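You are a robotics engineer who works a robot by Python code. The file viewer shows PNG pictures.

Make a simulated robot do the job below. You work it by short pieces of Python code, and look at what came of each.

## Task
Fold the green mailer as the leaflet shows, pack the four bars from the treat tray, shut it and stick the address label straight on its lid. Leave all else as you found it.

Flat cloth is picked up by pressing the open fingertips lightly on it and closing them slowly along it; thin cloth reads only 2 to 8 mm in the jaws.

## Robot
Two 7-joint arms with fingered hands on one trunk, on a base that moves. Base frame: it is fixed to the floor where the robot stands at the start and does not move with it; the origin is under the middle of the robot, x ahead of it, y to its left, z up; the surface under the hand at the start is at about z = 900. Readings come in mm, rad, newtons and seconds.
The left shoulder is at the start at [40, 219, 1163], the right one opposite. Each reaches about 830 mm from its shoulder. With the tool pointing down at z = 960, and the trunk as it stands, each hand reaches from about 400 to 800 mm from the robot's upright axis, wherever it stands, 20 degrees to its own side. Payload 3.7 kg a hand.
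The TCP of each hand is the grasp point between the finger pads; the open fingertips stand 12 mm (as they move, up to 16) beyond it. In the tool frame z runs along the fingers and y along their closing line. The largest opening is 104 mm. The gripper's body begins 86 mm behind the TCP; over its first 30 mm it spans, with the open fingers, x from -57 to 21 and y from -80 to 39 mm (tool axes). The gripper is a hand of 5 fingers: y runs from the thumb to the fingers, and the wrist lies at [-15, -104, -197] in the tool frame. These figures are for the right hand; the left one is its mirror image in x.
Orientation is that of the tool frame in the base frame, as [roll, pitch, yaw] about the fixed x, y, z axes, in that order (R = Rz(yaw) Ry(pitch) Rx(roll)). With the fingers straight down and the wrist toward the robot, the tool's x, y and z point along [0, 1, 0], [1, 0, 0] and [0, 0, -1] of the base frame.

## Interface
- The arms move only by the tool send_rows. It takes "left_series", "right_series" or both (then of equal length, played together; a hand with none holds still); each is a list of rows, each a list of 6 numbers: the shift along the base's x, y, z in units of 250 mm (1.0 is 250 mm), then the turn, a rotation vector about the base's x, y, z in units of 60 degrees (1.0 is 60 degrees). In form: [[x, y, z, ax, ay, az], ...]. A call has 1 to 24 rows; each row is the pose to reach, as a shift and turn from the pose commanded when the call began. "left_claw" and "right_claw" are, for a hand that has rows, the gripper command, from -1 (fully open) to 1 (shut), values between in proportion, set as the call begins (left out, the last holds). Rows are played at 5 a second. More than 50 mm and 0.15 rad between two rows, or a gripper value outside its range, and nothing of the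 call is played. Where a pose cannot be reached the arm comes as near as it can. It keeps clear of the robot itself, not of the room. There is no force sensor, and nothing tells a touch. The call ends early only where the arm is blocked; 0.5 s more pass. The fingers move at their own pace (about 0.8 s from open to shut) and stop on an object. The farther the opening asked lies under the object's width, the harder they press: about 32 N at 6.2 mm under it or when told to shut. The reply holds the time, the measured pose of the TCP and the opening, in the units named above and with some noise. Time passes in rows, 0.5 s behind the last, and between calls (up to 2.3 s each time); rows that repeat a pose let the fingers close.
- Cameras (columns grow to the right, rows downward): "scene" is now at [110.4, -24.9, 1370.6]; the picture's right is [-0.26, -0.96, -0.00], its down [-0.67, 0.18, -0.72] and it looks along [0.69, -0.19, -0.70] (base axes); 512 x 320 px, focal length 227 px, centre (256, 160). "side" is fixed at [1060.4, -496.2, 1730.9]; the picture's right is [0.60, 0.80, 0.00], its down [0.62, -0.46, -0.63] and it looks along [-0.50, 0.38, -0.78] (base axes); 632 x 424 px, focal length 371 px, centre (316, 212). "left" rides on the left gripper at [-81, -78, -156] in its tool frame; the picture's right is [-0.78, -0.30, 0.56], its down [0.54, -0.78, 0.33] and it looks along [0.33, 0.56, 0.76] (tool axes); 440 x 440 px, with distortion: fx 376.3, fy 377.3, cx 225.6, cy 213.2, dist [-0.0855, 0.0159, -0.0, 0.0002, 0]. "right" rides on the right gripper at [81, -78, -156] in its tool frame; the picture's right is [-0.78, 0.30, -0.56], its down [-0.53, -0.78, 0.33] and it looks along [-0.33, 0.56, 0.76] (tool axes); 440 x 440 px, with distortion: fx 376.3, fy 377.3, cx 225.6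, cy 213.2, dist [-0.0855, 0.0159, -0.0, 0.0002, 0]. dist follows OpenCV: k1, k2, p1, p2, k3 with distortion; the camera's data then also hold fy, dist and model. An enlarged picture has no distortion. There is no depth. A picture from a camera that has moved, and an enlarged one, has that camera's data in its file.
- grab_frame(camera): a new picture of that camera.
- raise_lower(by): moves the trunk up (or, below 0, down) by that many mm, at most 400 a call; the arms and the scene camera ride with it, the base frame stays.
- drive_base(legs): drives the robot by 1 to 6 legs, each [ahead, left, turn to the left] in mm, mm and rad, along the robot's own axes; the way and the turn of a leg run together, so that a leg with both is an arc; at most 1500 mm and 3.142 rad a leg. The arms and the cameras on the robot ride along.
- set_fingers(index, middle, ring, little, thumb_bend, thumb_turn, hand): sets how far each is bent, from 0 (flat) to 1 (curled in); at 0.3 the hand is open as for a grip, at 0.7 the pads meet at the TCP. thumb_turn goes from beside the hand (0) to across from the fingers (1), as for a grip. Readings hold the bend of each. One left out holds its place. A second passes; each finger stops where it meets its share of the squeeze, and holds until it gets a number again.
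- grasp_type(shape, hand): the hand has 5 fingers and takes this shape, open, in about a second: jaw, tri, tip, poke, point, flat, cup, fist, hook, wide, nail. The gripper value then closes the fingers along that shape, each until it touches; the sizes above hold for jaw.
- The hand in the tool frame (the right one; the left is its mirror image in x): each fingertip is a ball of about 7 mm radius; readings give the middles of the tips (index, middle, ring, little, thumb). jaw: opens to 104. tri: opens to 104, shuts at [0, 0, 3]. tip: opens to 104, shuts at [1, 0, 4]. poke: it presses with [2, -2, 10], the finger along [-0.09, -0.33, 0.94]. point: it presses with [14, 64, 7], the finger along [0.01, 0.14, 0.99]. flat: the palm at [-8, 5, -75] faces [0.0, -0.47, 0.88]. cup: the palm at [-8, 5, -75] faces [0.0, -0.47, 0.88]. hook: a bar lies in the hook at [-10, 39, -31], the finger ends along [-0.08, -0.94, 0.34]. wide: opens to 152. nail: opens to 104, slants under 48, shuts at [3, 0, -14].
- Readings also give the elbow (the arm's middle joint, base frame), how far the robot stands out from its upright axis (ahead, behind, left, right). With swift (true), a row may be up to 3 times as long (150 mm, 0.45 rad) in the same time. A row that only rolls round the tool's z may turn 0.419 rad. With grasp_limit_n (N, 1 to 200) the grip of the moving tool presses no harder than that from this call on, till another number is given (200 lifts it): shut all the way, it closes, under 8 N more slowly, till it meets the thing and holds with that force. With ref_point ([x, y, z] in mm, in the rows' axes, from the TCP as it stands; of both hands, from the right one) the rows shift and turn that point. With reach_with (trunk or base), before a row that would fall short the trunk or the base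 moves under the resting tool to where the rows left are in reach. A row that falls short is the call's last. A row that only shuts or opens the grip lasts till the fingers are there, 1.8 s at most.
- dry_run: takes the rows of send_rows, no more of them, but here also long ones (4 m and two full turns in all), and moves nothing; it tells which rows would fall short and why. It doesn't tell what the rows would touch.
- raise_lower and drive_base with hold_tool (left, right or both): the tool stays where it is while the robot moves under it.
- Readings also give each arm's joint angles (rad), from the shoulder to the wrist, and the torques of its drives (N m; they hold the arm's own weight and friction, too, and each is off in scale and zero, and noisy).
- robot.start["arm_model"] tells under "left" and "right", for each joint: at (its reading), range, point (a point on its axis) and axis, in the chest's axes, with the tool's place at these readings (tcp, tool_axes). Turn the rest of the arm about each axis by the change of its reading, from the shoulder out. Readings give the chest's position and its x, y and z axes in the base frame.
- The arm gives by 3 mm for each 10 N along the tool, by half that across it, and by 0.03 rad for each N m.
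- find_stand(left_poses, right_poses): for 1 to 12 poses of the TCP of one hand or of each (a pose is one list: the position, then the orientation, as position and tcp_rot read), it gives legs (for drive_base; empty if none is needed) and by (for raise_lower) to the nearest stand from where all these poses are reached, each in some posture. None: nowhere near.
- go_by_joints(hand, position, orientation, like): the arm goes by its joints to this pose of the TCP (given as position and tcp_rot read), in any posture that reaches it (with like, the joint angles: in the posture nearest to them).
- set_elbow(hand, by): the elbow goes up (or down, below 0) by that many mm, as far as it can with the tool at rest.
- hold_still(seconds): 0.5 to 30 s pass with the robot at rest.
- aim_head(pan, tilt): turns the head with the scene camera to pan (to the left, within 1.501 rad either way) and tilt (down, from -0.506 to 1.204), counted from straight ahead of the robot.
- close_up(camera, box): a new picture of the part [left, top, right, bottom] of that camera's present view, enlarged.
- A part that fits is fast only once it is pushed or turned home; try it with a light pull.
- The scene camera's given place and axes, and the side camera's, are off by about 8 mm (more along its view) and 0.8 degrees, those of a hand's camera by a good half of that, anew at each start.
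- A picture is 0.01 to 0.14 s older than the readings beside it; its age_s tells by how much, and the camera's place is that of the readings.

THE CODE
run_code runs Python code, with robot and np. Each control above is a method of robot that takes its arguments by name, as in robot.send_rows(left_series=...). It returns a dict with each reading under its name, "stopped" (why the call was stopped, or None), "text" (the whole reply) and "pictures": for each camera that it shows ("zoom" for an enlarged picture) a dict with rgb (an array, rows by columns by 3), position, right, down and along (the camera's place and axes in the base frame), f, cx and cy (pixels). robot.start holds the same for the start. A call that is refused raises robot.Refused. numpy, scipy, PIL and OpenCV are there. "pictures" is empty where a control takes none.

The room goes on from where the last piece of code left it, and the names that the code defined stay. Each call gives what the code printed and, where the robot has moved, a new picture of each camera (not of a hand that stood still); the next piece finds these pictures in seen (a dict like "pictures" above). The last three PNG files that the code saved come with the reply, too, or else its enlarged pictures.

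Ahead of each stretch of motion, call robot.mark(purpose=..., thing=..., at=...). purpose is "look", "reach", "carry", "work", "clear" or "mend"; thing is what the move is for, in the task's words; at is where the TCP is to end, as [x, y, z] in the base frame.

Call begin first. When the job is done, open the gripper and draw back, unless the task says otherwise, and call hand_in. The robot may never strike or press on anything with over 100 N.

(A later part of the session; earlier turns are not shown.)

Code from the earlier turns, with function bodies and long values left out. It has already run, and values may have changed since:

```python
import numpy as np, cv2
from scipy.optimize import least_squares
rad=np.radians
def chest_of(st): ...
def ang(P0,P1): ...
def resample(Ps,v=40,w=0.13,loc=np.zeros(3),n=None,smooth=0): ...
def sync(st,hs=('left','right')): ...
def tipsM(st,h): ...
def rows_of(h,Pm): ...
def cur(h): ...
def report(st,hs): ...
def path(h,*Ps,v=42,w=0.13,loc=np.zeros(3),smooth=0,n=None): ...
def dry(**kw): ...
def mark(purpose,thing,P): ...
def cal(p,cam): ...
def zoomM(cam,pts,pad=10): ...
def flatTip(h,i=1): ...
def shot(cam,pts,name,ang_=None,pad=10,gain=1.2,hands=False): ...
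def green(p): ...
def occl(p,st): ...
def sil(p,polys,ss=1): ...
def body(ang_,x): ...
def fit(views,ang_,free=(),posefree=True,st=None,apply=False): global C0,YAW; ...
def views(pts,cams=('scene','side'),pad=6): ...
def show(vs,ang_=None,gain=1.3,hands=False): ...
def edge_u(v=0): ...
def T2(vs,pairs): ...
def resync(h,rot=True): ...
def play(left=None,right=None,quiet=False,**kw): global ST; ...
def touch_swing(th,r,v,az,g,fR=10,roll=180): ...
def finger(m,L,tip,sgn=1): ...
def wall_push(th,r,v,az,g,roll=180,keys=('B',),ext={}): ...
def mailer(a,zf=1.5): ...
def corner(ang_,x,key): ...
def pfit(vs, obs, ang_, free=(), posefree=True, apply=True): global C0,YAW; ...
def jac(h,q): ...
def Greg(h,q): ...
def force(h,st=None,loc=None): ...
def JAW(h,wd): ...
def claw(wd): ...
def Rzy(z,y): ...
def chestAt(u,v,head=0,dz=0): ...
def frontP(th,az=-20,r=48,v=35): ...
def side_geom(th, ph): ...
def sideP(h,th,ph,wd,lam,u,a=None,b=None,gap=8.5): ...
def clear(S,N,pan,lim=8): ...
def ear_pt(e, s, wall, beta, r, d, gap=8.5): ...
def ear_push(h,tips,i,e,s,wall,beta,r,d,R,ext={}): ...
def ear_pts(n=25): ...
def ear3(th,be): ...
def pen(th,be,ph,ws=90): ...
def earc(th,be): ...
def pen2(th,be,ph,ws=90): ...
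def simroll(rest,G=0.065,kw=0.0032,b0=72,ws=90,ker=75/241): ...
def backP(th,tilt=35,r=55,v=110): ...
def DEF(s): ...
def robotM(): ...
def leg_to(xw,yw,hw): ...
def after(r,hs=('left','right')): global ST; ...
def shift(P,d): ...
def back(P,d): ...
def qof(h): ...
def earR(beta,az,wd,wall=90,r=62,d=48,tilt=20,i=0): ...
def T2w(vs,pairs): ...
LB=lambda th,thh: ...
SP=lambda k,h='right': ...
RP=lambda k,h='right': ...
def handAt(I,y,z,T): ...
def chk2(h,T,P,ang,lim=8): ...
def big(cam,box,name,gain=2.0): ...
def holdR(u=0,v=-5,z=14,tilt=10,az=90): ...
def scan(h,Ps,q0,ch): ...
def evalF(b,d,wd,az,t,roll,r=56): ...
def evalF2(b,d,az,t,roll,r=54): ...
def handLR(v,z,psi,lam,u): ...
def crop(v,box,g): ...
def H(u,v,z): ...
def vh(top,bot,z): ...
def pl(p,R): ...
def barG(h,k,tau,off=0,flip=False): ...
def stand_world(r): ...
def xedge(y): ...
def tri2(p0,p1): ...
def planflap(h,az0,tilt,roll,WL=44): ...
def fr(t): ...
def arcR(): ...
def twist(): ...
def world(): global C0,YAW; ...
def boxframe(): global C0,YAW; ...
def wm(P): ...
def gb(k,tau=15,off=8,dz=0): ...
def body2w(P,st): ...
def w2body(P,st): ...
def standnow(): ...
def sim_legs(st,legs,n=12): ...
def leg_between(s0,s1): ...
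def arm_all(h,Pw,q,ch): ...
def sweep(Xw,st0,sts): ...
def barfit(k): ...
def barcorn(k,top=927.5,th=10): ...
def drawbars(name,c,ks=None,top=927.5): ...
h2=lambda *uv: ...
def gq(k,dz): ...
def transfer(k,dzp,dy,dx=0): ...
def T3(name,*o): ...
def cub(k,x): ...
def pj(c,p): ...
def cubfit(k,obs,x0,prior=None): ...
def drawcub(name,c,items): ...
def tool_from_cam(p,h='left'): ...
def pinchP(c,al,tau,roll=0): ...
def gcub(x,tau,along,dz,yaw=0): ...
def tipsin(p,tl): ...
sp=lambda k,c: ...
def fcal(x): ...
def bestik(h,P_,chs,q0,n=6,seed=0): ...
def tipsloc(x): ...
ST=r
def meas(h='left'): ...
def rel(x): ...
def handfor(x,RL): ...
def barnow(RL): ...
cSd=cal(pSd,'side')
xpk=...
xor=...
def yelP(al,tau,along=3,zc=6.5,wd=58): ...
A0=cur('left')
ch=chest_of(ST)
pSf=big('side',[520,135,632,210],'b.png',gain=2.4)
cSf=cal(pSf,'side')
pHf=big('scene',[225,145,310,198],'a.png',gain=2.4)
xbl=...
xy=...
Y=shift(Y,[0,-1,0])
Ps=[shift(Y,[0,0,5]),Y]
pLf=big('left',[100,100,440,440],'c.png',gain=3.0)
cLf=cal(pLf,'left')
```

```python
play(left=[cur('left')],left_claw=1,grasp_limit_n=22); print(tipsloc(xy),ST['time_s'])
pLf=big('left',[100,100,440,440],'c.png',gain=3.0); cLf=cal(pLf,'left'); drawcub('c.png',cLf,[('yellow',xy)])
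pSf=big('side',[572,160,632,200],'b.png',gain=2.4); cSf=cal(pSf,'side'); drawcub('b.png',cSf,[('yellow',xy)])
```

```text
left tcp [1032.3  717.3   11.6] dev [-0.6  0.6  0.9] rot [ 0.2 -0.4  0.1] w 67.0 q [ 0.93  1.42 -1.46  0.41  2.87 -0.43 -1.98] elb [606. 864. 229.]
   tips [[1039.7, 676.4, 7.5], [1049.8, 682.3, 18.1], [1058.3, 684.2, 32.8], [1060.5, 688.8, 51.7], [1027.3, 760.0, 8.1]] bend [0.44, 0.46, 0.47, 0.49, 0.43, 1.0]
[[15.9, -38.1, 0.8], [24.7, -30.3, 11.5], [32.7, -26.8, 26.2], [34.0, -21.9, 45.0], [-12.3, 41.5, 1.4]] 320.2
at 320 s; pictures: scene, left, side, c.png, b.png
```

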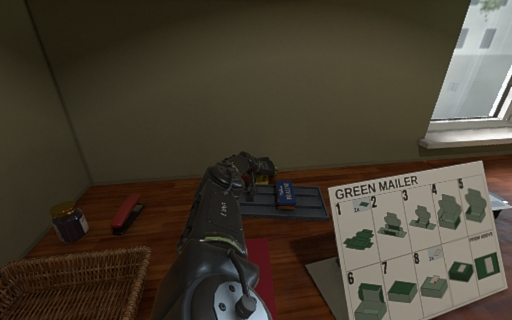

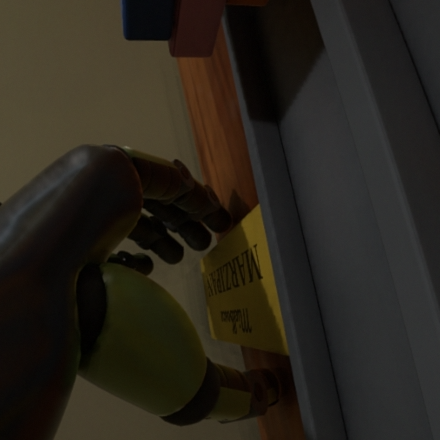

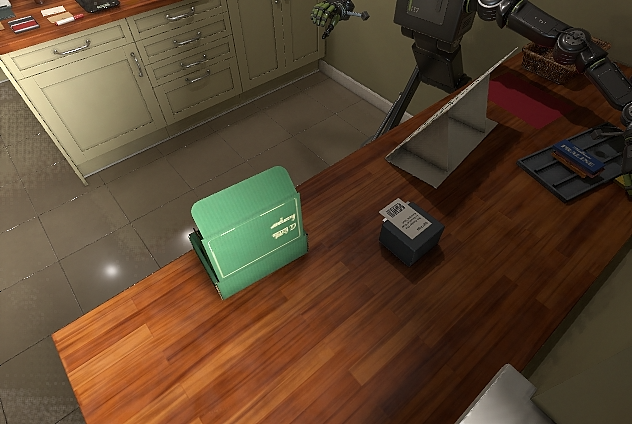

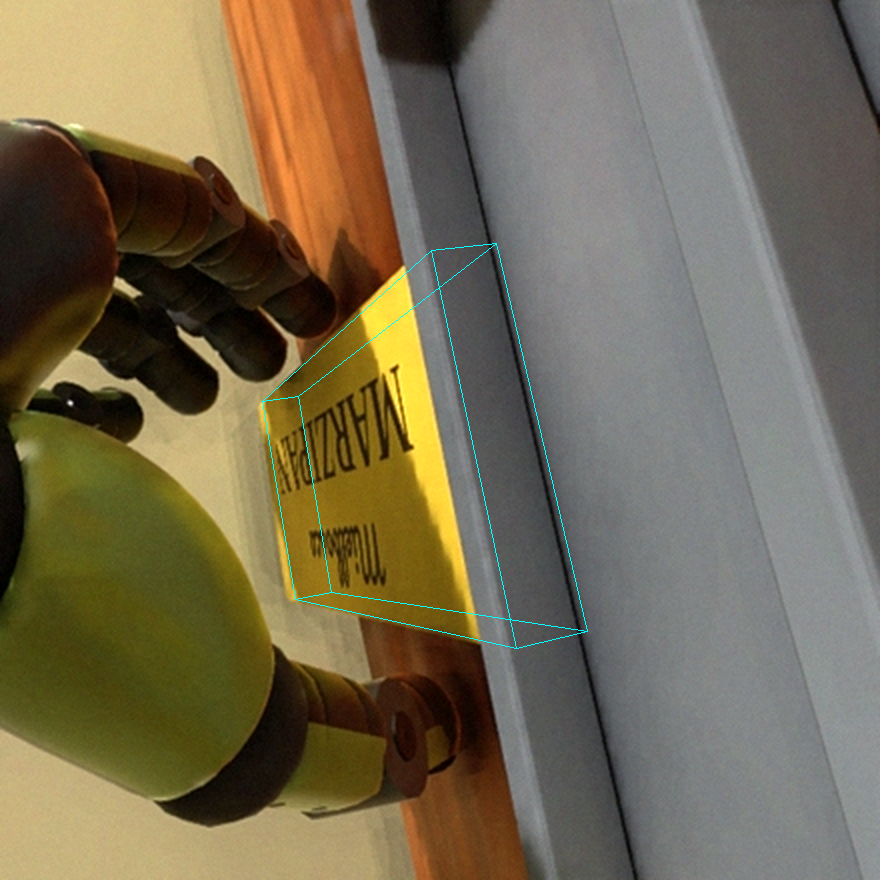

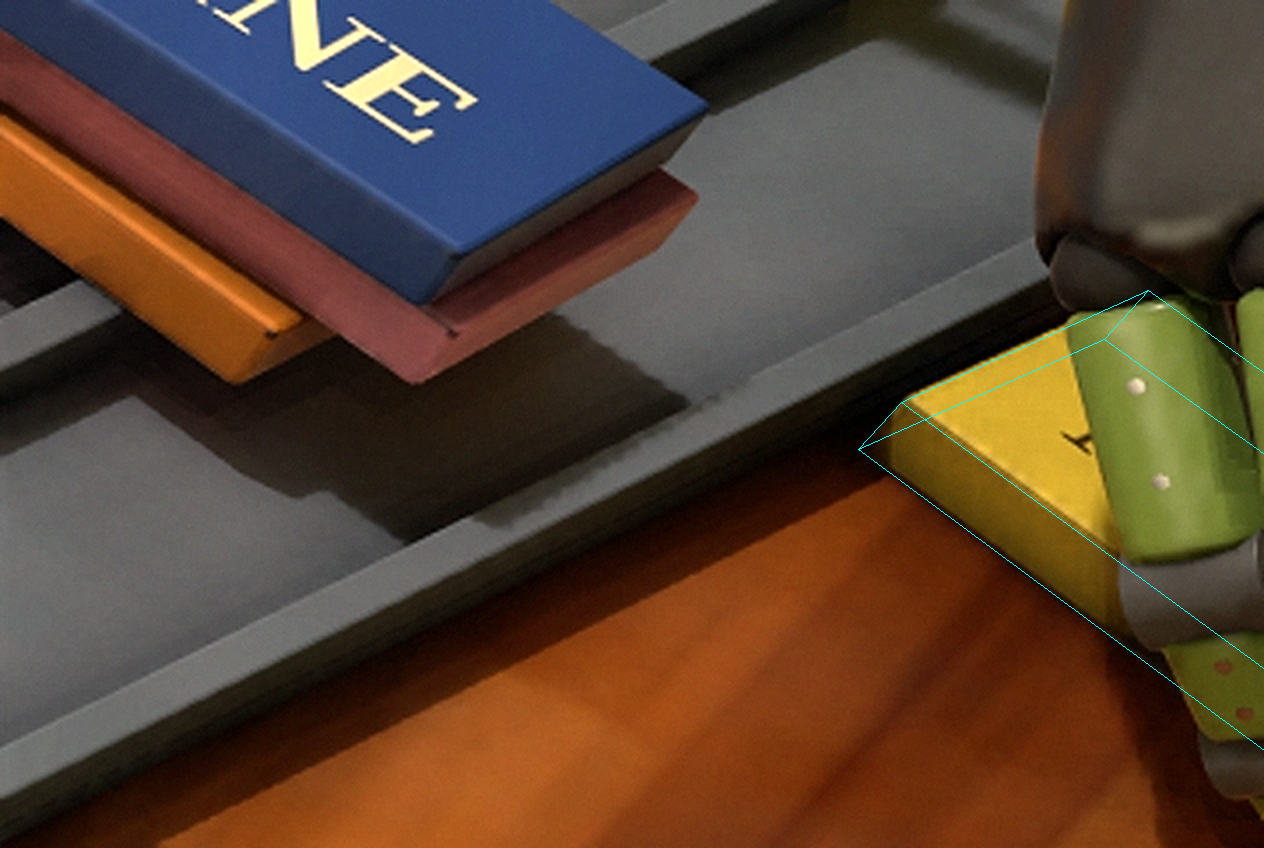

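```python
r=robot.hold_still(seconds=1.0); ST=r; report(ST,['left']); print(tipsloc(xy))
pLf=big('left',[100,100,440,440],'c.png',gain=3.0); cLf=cal(pLf,'left'); drawcub('c.png',cLf,[('yellow',xy)])
pSf=big('side',[572,160,632,200],'b.png',gain=2.4); cSf=cal(pSf,'side'); drawcub('b.png',cSf,[('yellow',xy)])
```

```text
left tcp [1032.1  716.7   11.7] dev [-0.8  0.   1. ] rot [-0.  -0.3  0. ] w 53.6 q [ 0.92  1.42 -1.46  0.41  2.88 -0.43 -1.99] elb [606. 864. 229.]
   tips [[1037.1, 681.1, 7.4], [1049.1, 686.0, 19.3], [1054.4, 699.1, 32.1], [1056.8, 700.4, 51.6], [1028.1, 749.3, 7.7]] bend [0.48, 0.48, 0.58, 0.6, 0.5, 1.0]
[[12.5, -33.9, 0.8], [23.4, -26.8, 12.7], [26.0, -13.0, 25.5], [28.2, -11.2, 44.9], [-9.4, 31.2, 1.0]]
at 321 s; pictures: scene, left, side, c.png, b.png
```

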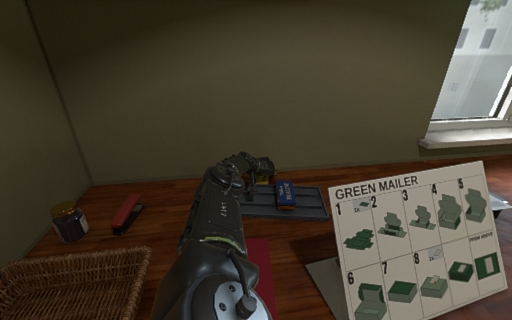

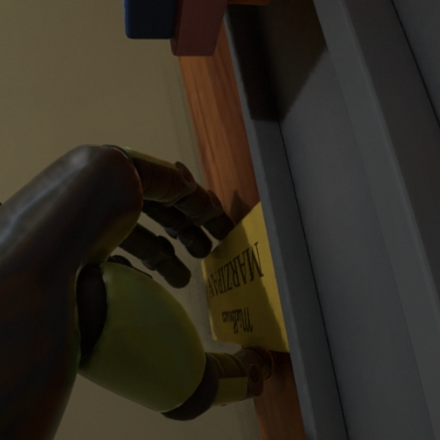

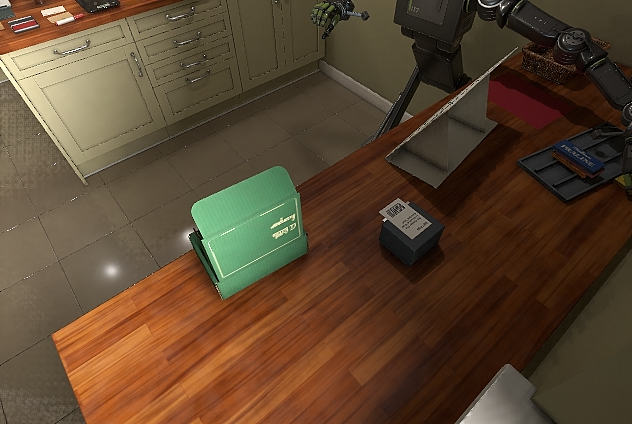

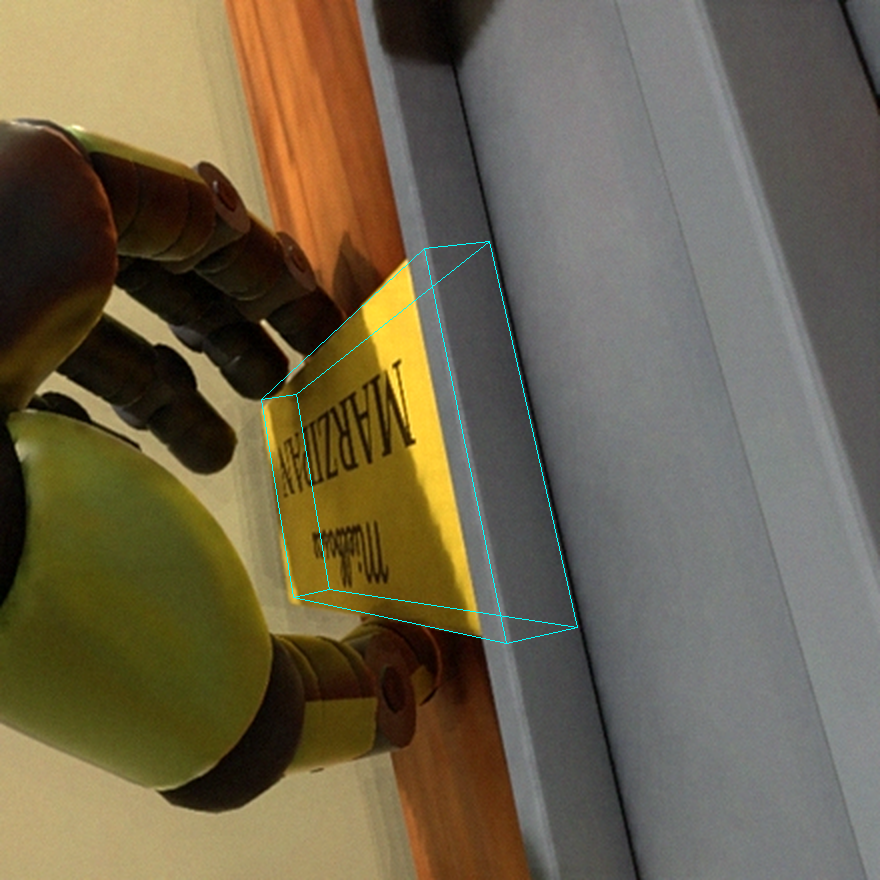

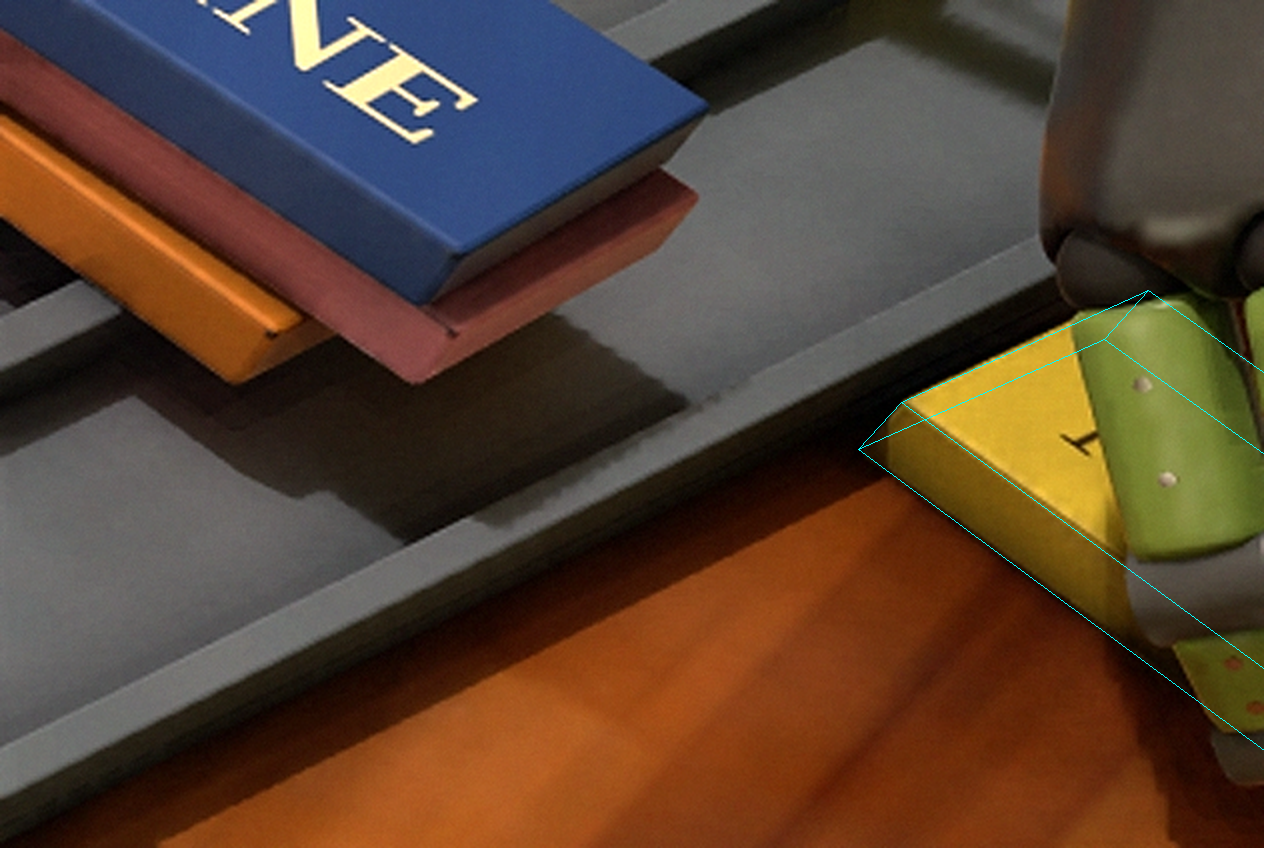

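```python
xy0=xy.copy(); RL=rel(xy0); A0=cur('left')
Ps=[shift(A0,[0,0,6]),shift(A0,[-0.5,0,15]),shift(A0,[-2,0,28]),shift(A0,[-14,-2,42])]
mark('mend','yellow bar',Ps[-1]); dry(left=Ps)
play(left=Ps); xe=barnow(RL); print(xe)
pLf=big('left',[100,100,440,440],'c.png',gain=3.0); cLf=cal(pLf,'left'); drawcub('c.png',cLf,[('yellow',xe)])
pSf=big('side',[545,135,632,195],'b.png',gain=2.4); cSf=cal(pSf,'side'); drawcub('b.png',cSf,[('yellow',xe)])
pHf=big('scene',[225,145,310,198],'a.png',gain=2.4); cHf=cal(pHf,'scene')
```

```text
every row is in reach
left fingertips at the last pose, as now bent (base frame): [[1024.0, 679.0, 948.0], [1036.0, 683.0, 960.0], [1041.0, 697.0, 973.0], [1043.0, 698.0, 992.0], [1015.0, 747.0, 949.0]]
left tcp [1020.   715.4   51.7] dev [ 1.1  0.7 -1. ] rot [ 0.1 -0.3 -0.1] w 41.5 q [ 1.1   1.59 -1.5   0.7   2.42 -0.36 -1.61] elb [604. 904. 263.]
   tips [[1024.8, 677.6, 45.1], [1031.9, 696.4, 60.5], [1043.5, 695.9, 71.7], [1045.2, 694.9, 91.2], [1018.2, 740.2, 51.1]] bend [0.47, 0.61, 0.57, 0.57, 0.57, 1.0]
[1019.26  715.58  946.64    0.17   -0.    -11.18]
at 322 s; pictures: scene, left, side, c.png, b.png, a.png
```

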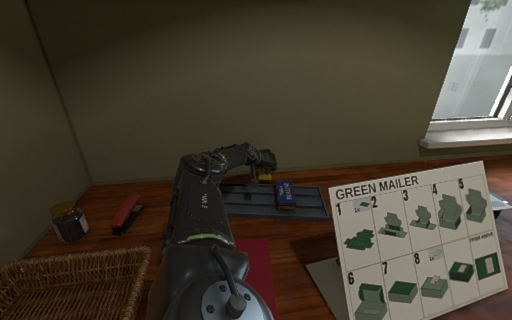

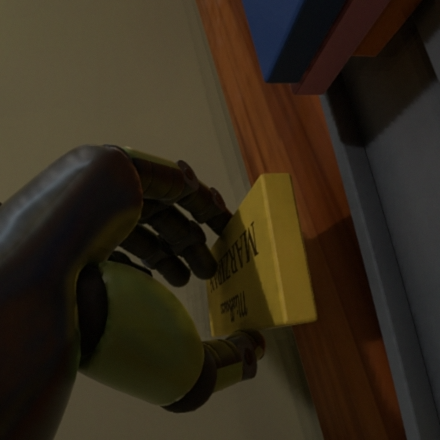

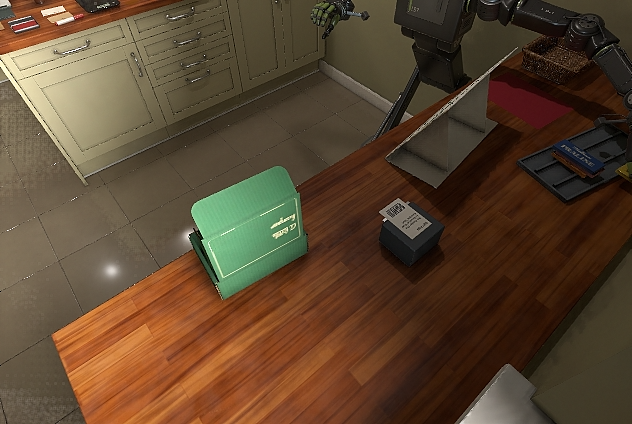

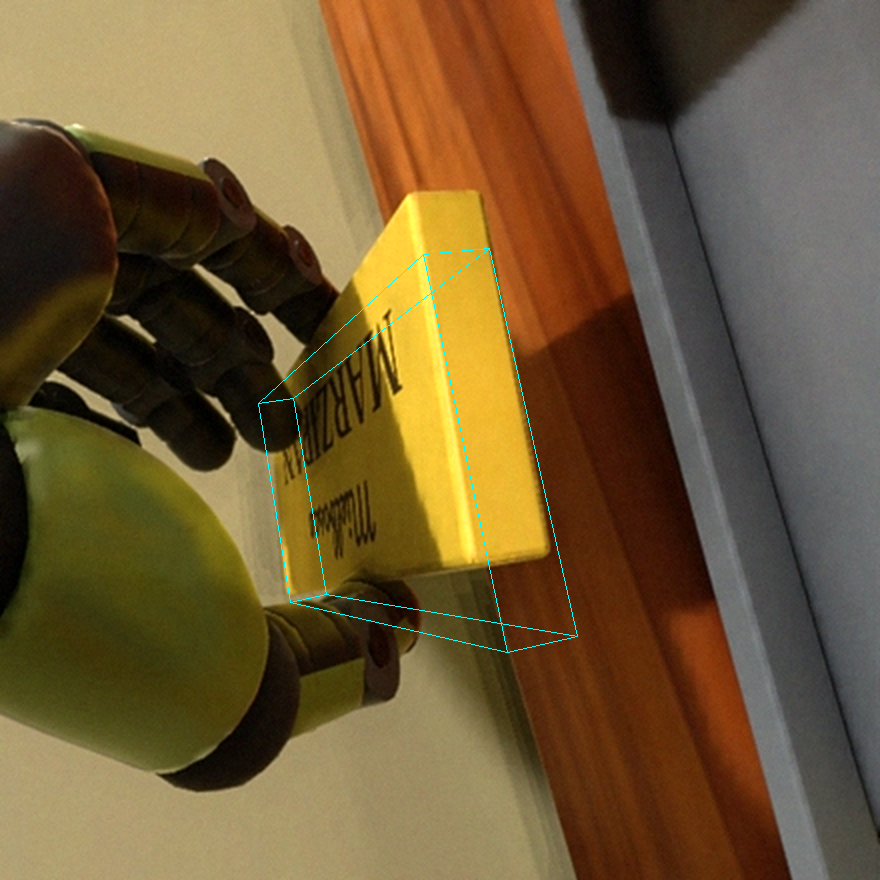

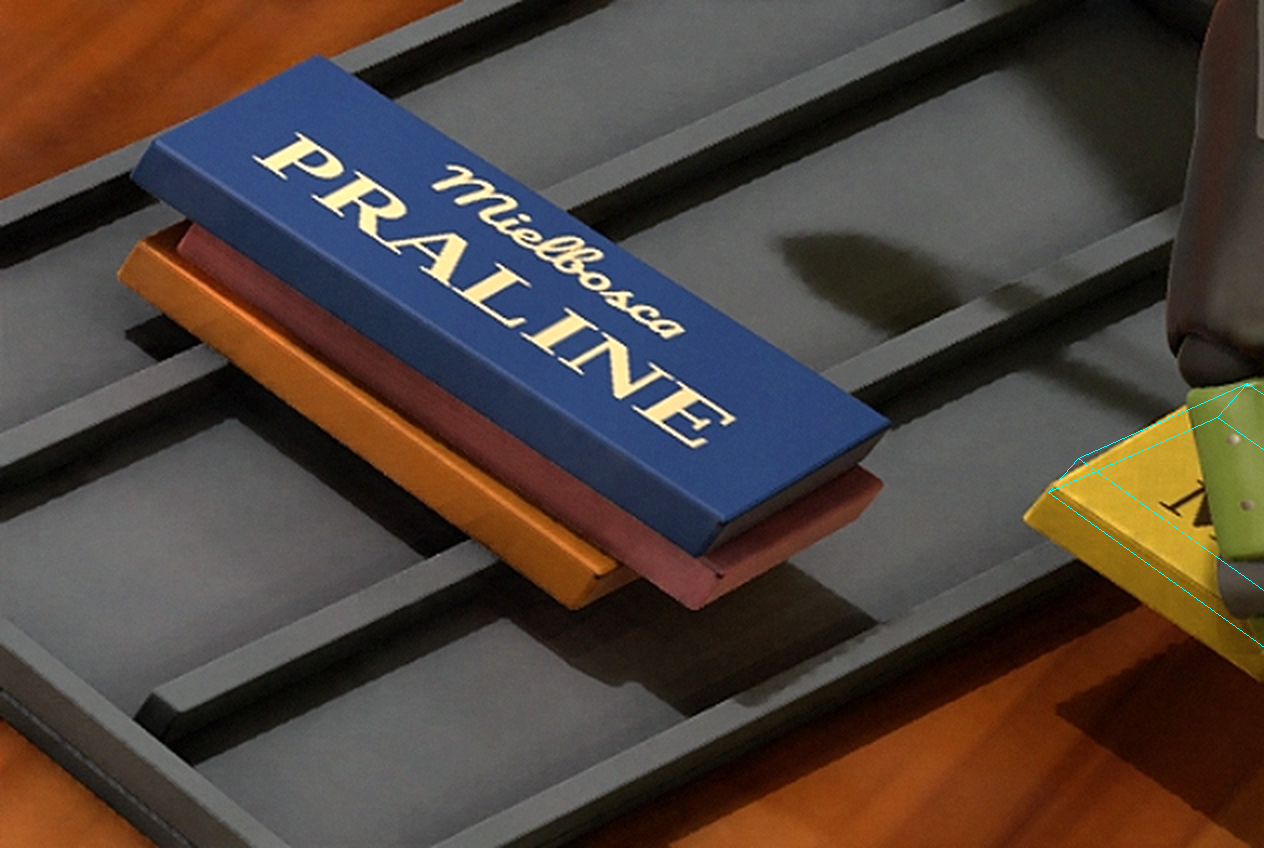

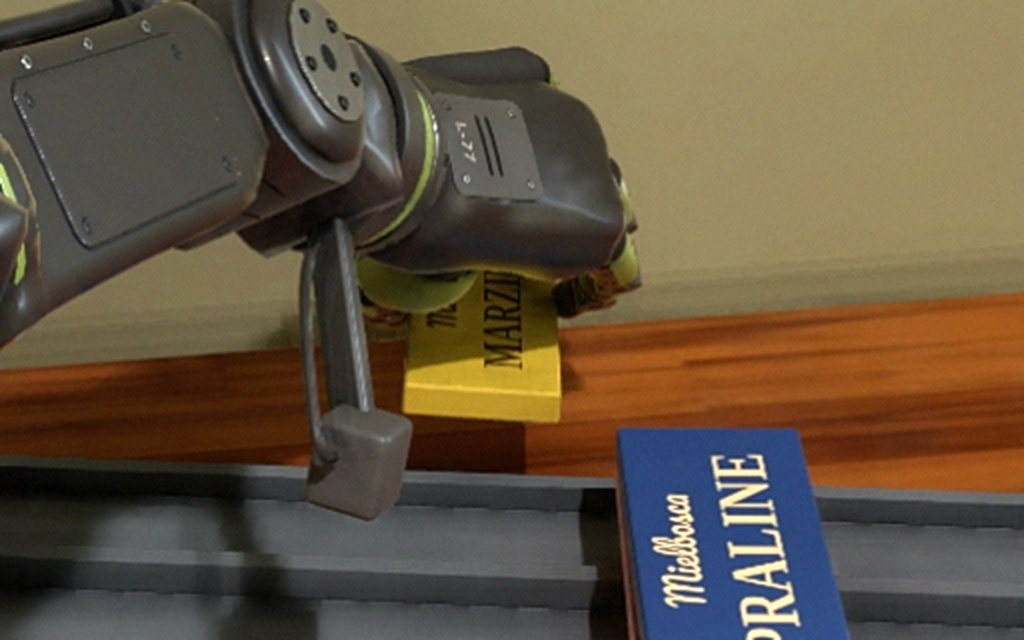

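```python
xy2=cubfit('yellow',[(cLf,'NR',(411,192)),(cLf,'nr',(481,191)),(cLf,'NL',(474,563)),(cLf,'nl',(550,552)),(cLf,'FL',(289,597)),(cLf,('NR','FR'),(300,352)),(cSf,'NR',(1052,482)),(cSf,'nr',(1024,517)),(cSf,('nr','fr'),(1258,678))],xe,prior=[0,0,0,.05,.05,0])
print(tipsloc(xy2)); RL=rel(xy2)
xY=np.array([849.,659.,956.3,0,0,-7.0]); A0=cur('left'); A1=handfor(xY,RL)
Ps=resample([A0,handfor([985,700,975,0,0,-7],RL),handfor(xY+[45,12,28,0,0,0],RL),handfor(xY+[7,2,17,0,0,0],RL)],v=34,smooth=1)+[shift(A1,[0,0,6]),A1]
print([np.round(p[0]).astype(int).tolist() for p in Ps],scan('left',Ps,qof('left'),chest_of(ST))[0],leaf_clear('left',Ps[-2:])); dry(left=Ps)
```

```text
yellow [1018.7  709.9  946.2    3.8    0.8   -7.1] res [-0.  -0.5 -1.2 -0.7  0.5  0.8 -0.3  1.   0.1  0.  -0.  -0.4  0.9 -0.4  0.2  0.1 -0.  -0.  -0.   0.2  0.   0. ]
[[10.1, -31.2, 1.1], [14.6, -10.7, 15.3], [26.1, -9.0, 26.5], [27.6, -8.5, 46.1], [-4.3, 30.3, 2.8]]
[[996, 709, 72], [970, 701, 82], [942, 692, 85], [914, 683, 88], [885, 674, 87], [857, 667, 78], [850, 665, 67], [850, 665, 61]] 0.62(j2@5) [129, 125]
every row is in reach
left fingertips at the last pose, as now bent (base frame): [[854.0, 627.0, 957.0], [862.0, 647.0, 971.0], [873.0, 647.0, 983.0], [875.0, 647.0, 1002.0], [848.0, 690.0, 958.0]]
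at 322 s; pictures: scene, side
```

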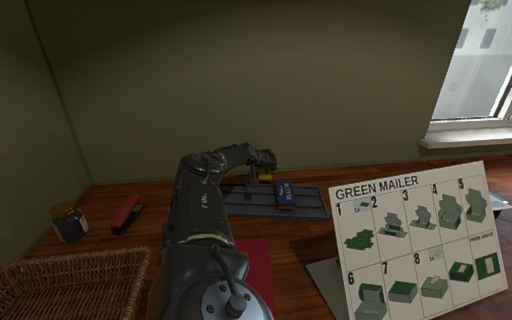

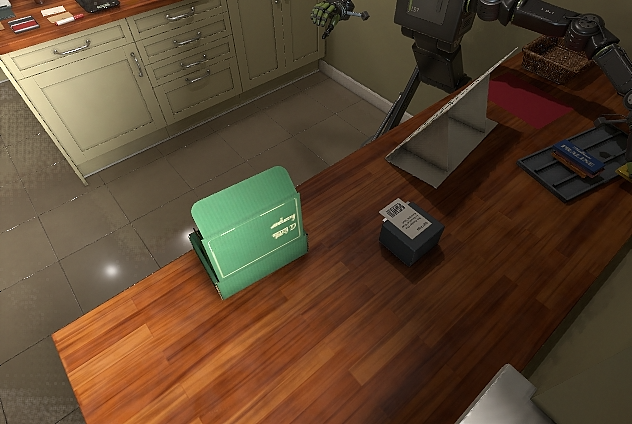

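```python
Ps=[shift(A0,[-6,-2,14])]+Ps
mark('mend','yellow bar',A1)
play(left=Ps); xe=barnow(RL); print(xe)
pSf=big('side',[535,125,622,185],'b.png',gain=2.4); cSf=cal(pSf,'side'); drawcub('b.png',cSf,[('yellow',xe)])
pHf=big('scene',[235,155,320,208],'a.png',gain=2.4); cHf=cal(pHf,'scene')
```

```text
left tcp [848.5 662.4  64.3] dev [-1.8 -2.5  2.9] rot [ 0.1 -0.2  0.1] w 40.8 q [-0.28  2.24 -0.92  1.74  2.53  0.52 -0.85] elb [553. 847. 440.]
   tips [[855.4, 625.8, 62.7], [860.4, 644.1, 74.4], [871.9, 644.4, 85.7], [873.5, 646.3, 106.0], [846.2, 686.2, 61.0]] bend [0.47, 0.61, 0.57, 0.57, 0.58, 1.0]
[847.22 656.53 959.14   0.14  -0.16  -6.91]
at 325 s; pictures: scene, left, side, b.png, a.png
```

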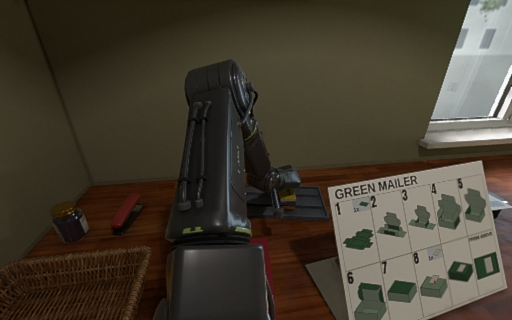

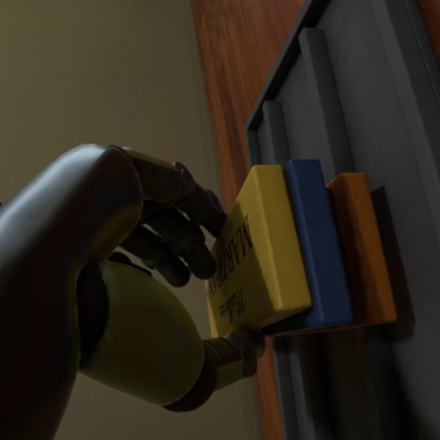

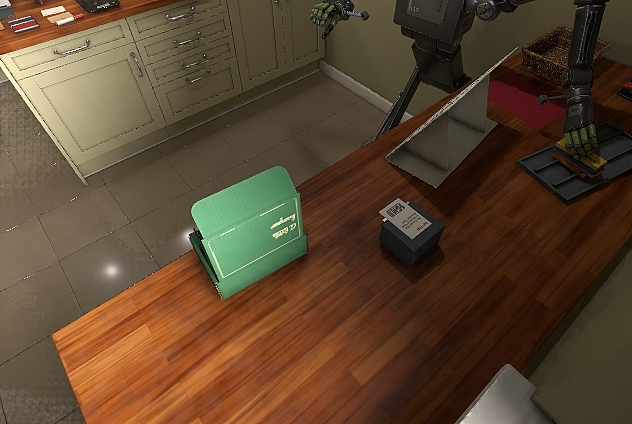

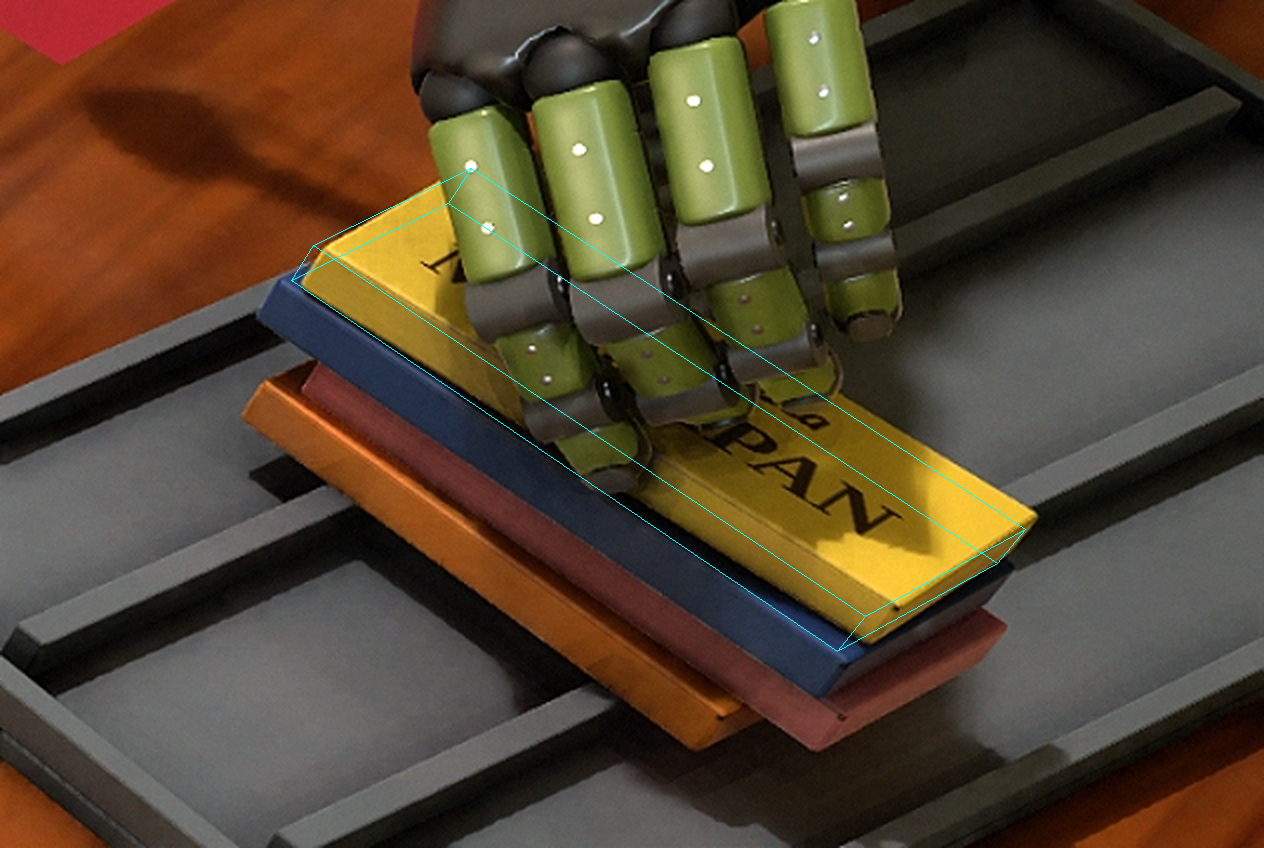

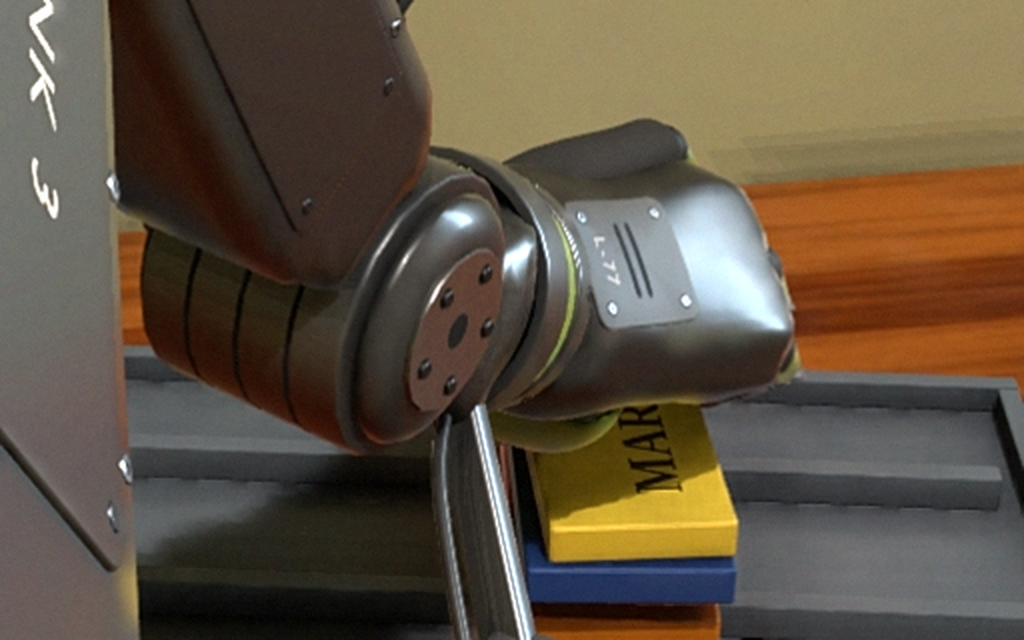

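```python
A0=cur('left')
mark('clear','yellow bar',shift(A0,[0,0,14]))
play(left=[A0],left_claw=claw(86),grasp_limit_n=200)
GS=gcub(np.r_[xor[:2],924.2,0,0,-8.2],14,1.0,6.3); n_=np.array([np.sin(rad(8.2)),np.cos(rad(8.2)),0]); GS=shift(GS,n_*5.0)
up=shift(GS,[0,0,46])
Ps=[shift(A0,[0,0,13])]+resample([shift(A0,[0,0,13]),up],v=30,w=0.11)+[shift(GS,[0,0,28]),shift(GS,[0,0,11]),GS]
print([np.round(p[0]).astype(int).tolist() for p in Ps]); s,qs=scan('left',Ps,qof('left'),chest_of(ST)); print(s,np.round(qs[-1],2)); dry(left=Ps)
pSf=big('side',[535,125,622,185],'b.png',gain=2.4); cSf=cal(pSf,'side')
```

```text
left tcp [849.6 664.3  61.2] dev [-0.7 -0.6 -0.2] rot [ 0.  -0.2  0. ] w 85.5 q [-0.28  2.23 -0.93  1.74  2.52  0.53 -0.85] elb [558. 845. 440.]
   tips [[858.1, 614.1, 60.2], [869.2, 617.2, 72.6], [878.0, 622.0, 87.1], [876.7, 625.5, 107.4], [841.8, 714.3, 52.5]] bend [0.37, 0.36, 0.37, 0.38, 0.37, 0.98]
[[850, 665, 74], [850, 664, 75], [850, 664, 75], [850, 663, 75], [850, 663, 76], [849, 662, 76], [849, 662, 76], [849, 661, 76], [849, 661, 58], [849, 661, 42], [849, 661, 30]]
0.29(j2@0) [ 0.93  1.71 -1.24  1.05  2.36 -0.88 -1.36]
every row is in reach
left fingertips at the last pose, as now bent (base frame): [[837.0, 612.0, 925.0], [853.0, 609.0, 929.0], [868.0, 608.0, 937.0], [878.0, 607.0, 955.0], [857.0, 712.0, 927.0]]
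at 327 s; pictures: scene, left, side, b.png
```

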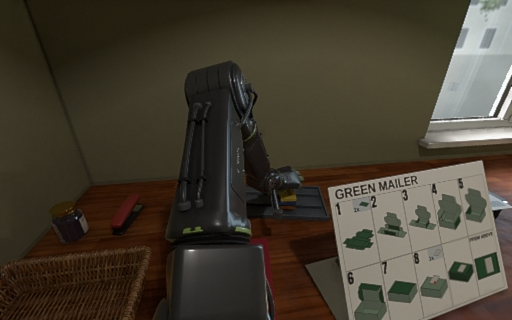

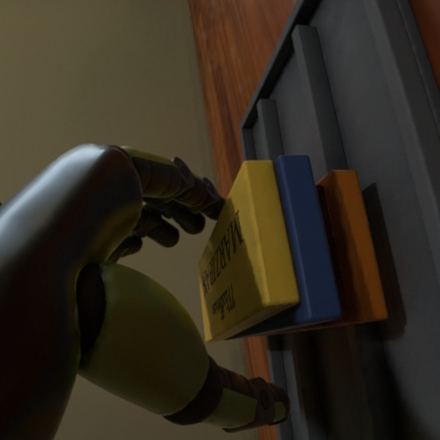

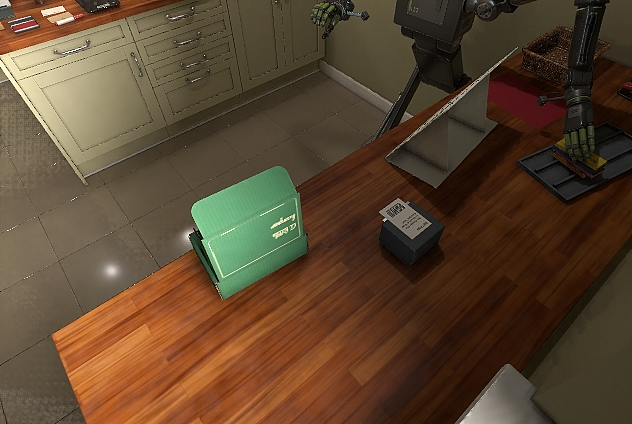

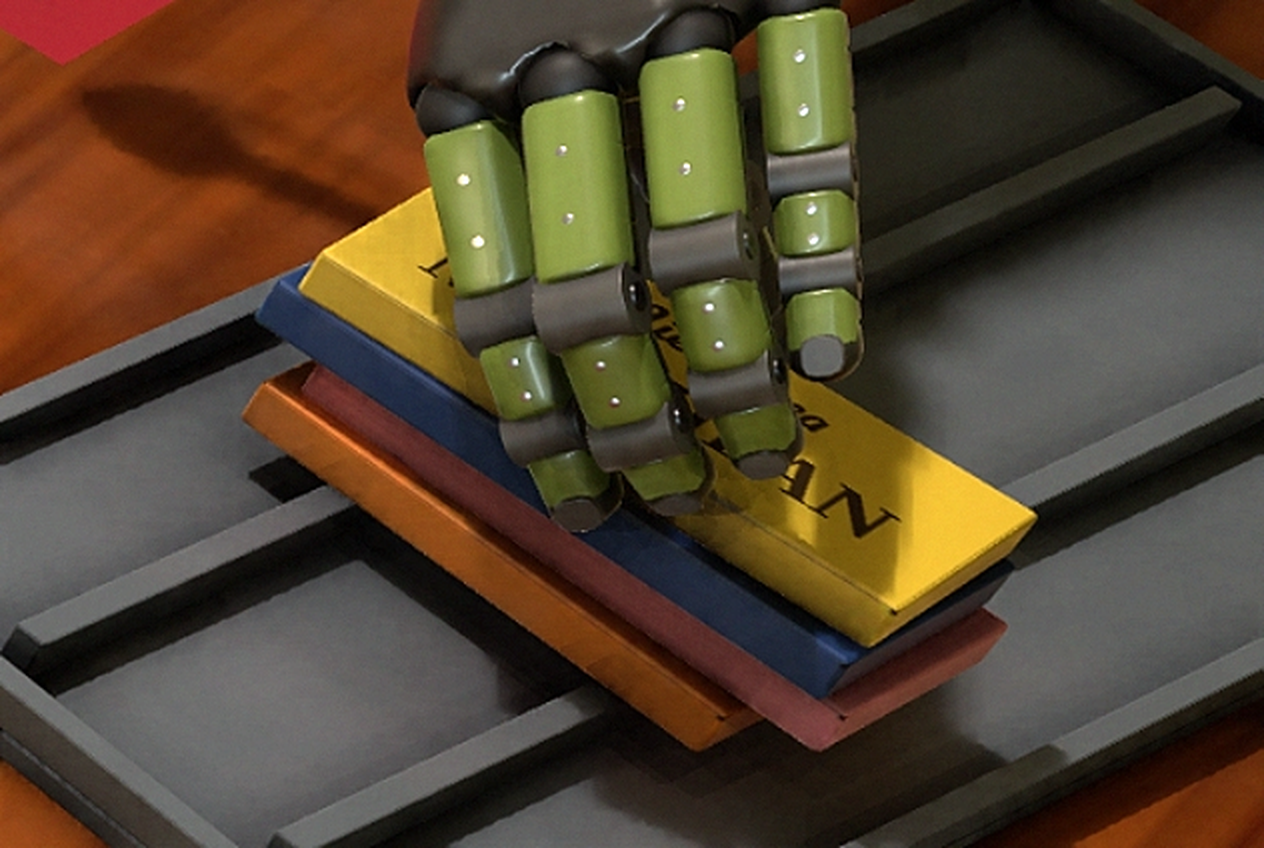

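```python
xye=cubfit('yellow',[(cSf,'NR',(320,253)),(cSf,'FR',(897,611)),(cSf,'FL',(1037,516)),(cSf,'nr',(299,286)),(cSf,'fr',(872,646))],[850,660,955.2,0,0,-8],prior=[0,0,5,5,5,0])
e_=np.array([np.cos(rad(-8.5)),np.sin(rad(-8.5)),0]); n_=np.array([-e_[1],e_[0],0])
for k,x in(('orange',xor),('pink',xpk),('blue',xbl),('yellow',xye)): print(k,np.round([(x[:3]-xor[:3])@e_,(x[:3]-xor[:3])@n_],1))
mark('reach','stack of four bars',GS)
play(left=Ps); print(tipsloc(xor))
pSf=big('side',[535,125,622,185],'b.png',gain=2.4); cSf=cal(pSf,'side')
pHf=big('scene',[245,155,330,208],'a.png',gain=2.4); cHf=cal(pHf,'scene')
pLf=big('left',[100,100,440,440],'c.png',gain=3.0); cLf=cal(pLf,'left'); drawcub('c.png',cLf,[('orange',xor),('yellow',xye)])
```

```text
yellow [847.2 665.2 955.2  -0.    0.1  -3.1] res [ 0.3  0.2 -0.1 -0.1  0.6 -0.4 -0.1  0.7 -0.9 -0.3 -0.   0.   0.  -0.1  0.3  0. ]
orange [0. 0.]
pink [9.9 5.7]
blue [-1.5  5.9]
yellow [-1.5  8.4]
left tcp [847.9 661.1  30.2] dev [-1.2 -0.3 -0.3] rot [ 0.  -0.2 -0.1] w 85.5 q [ 0.9   1.72 -1.23  1.06  2.4  -0.87 -1.39] elb [595. 935. 290.]
   tips [[835.7, 612.1, 24.4], [851.6, 609.0, 29.1], [866.6, 606.0, 36.4], [877.6, 607.3, 54.8], [855.9, 711.8, 27.5]] bend [0.37, 0.37, 0.37, 0.38, 0.37, 0.98]
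[[-5.0, -45.8, 0.2], [11.2, -46.4, 4.9], [26.5, -47.2, 12.2], [37.1, -44.2, 30.6], [0.2, 55.8, 3.3]]
at 330 s; pictures: scene, left, side, b.png, a.png, c.png
```

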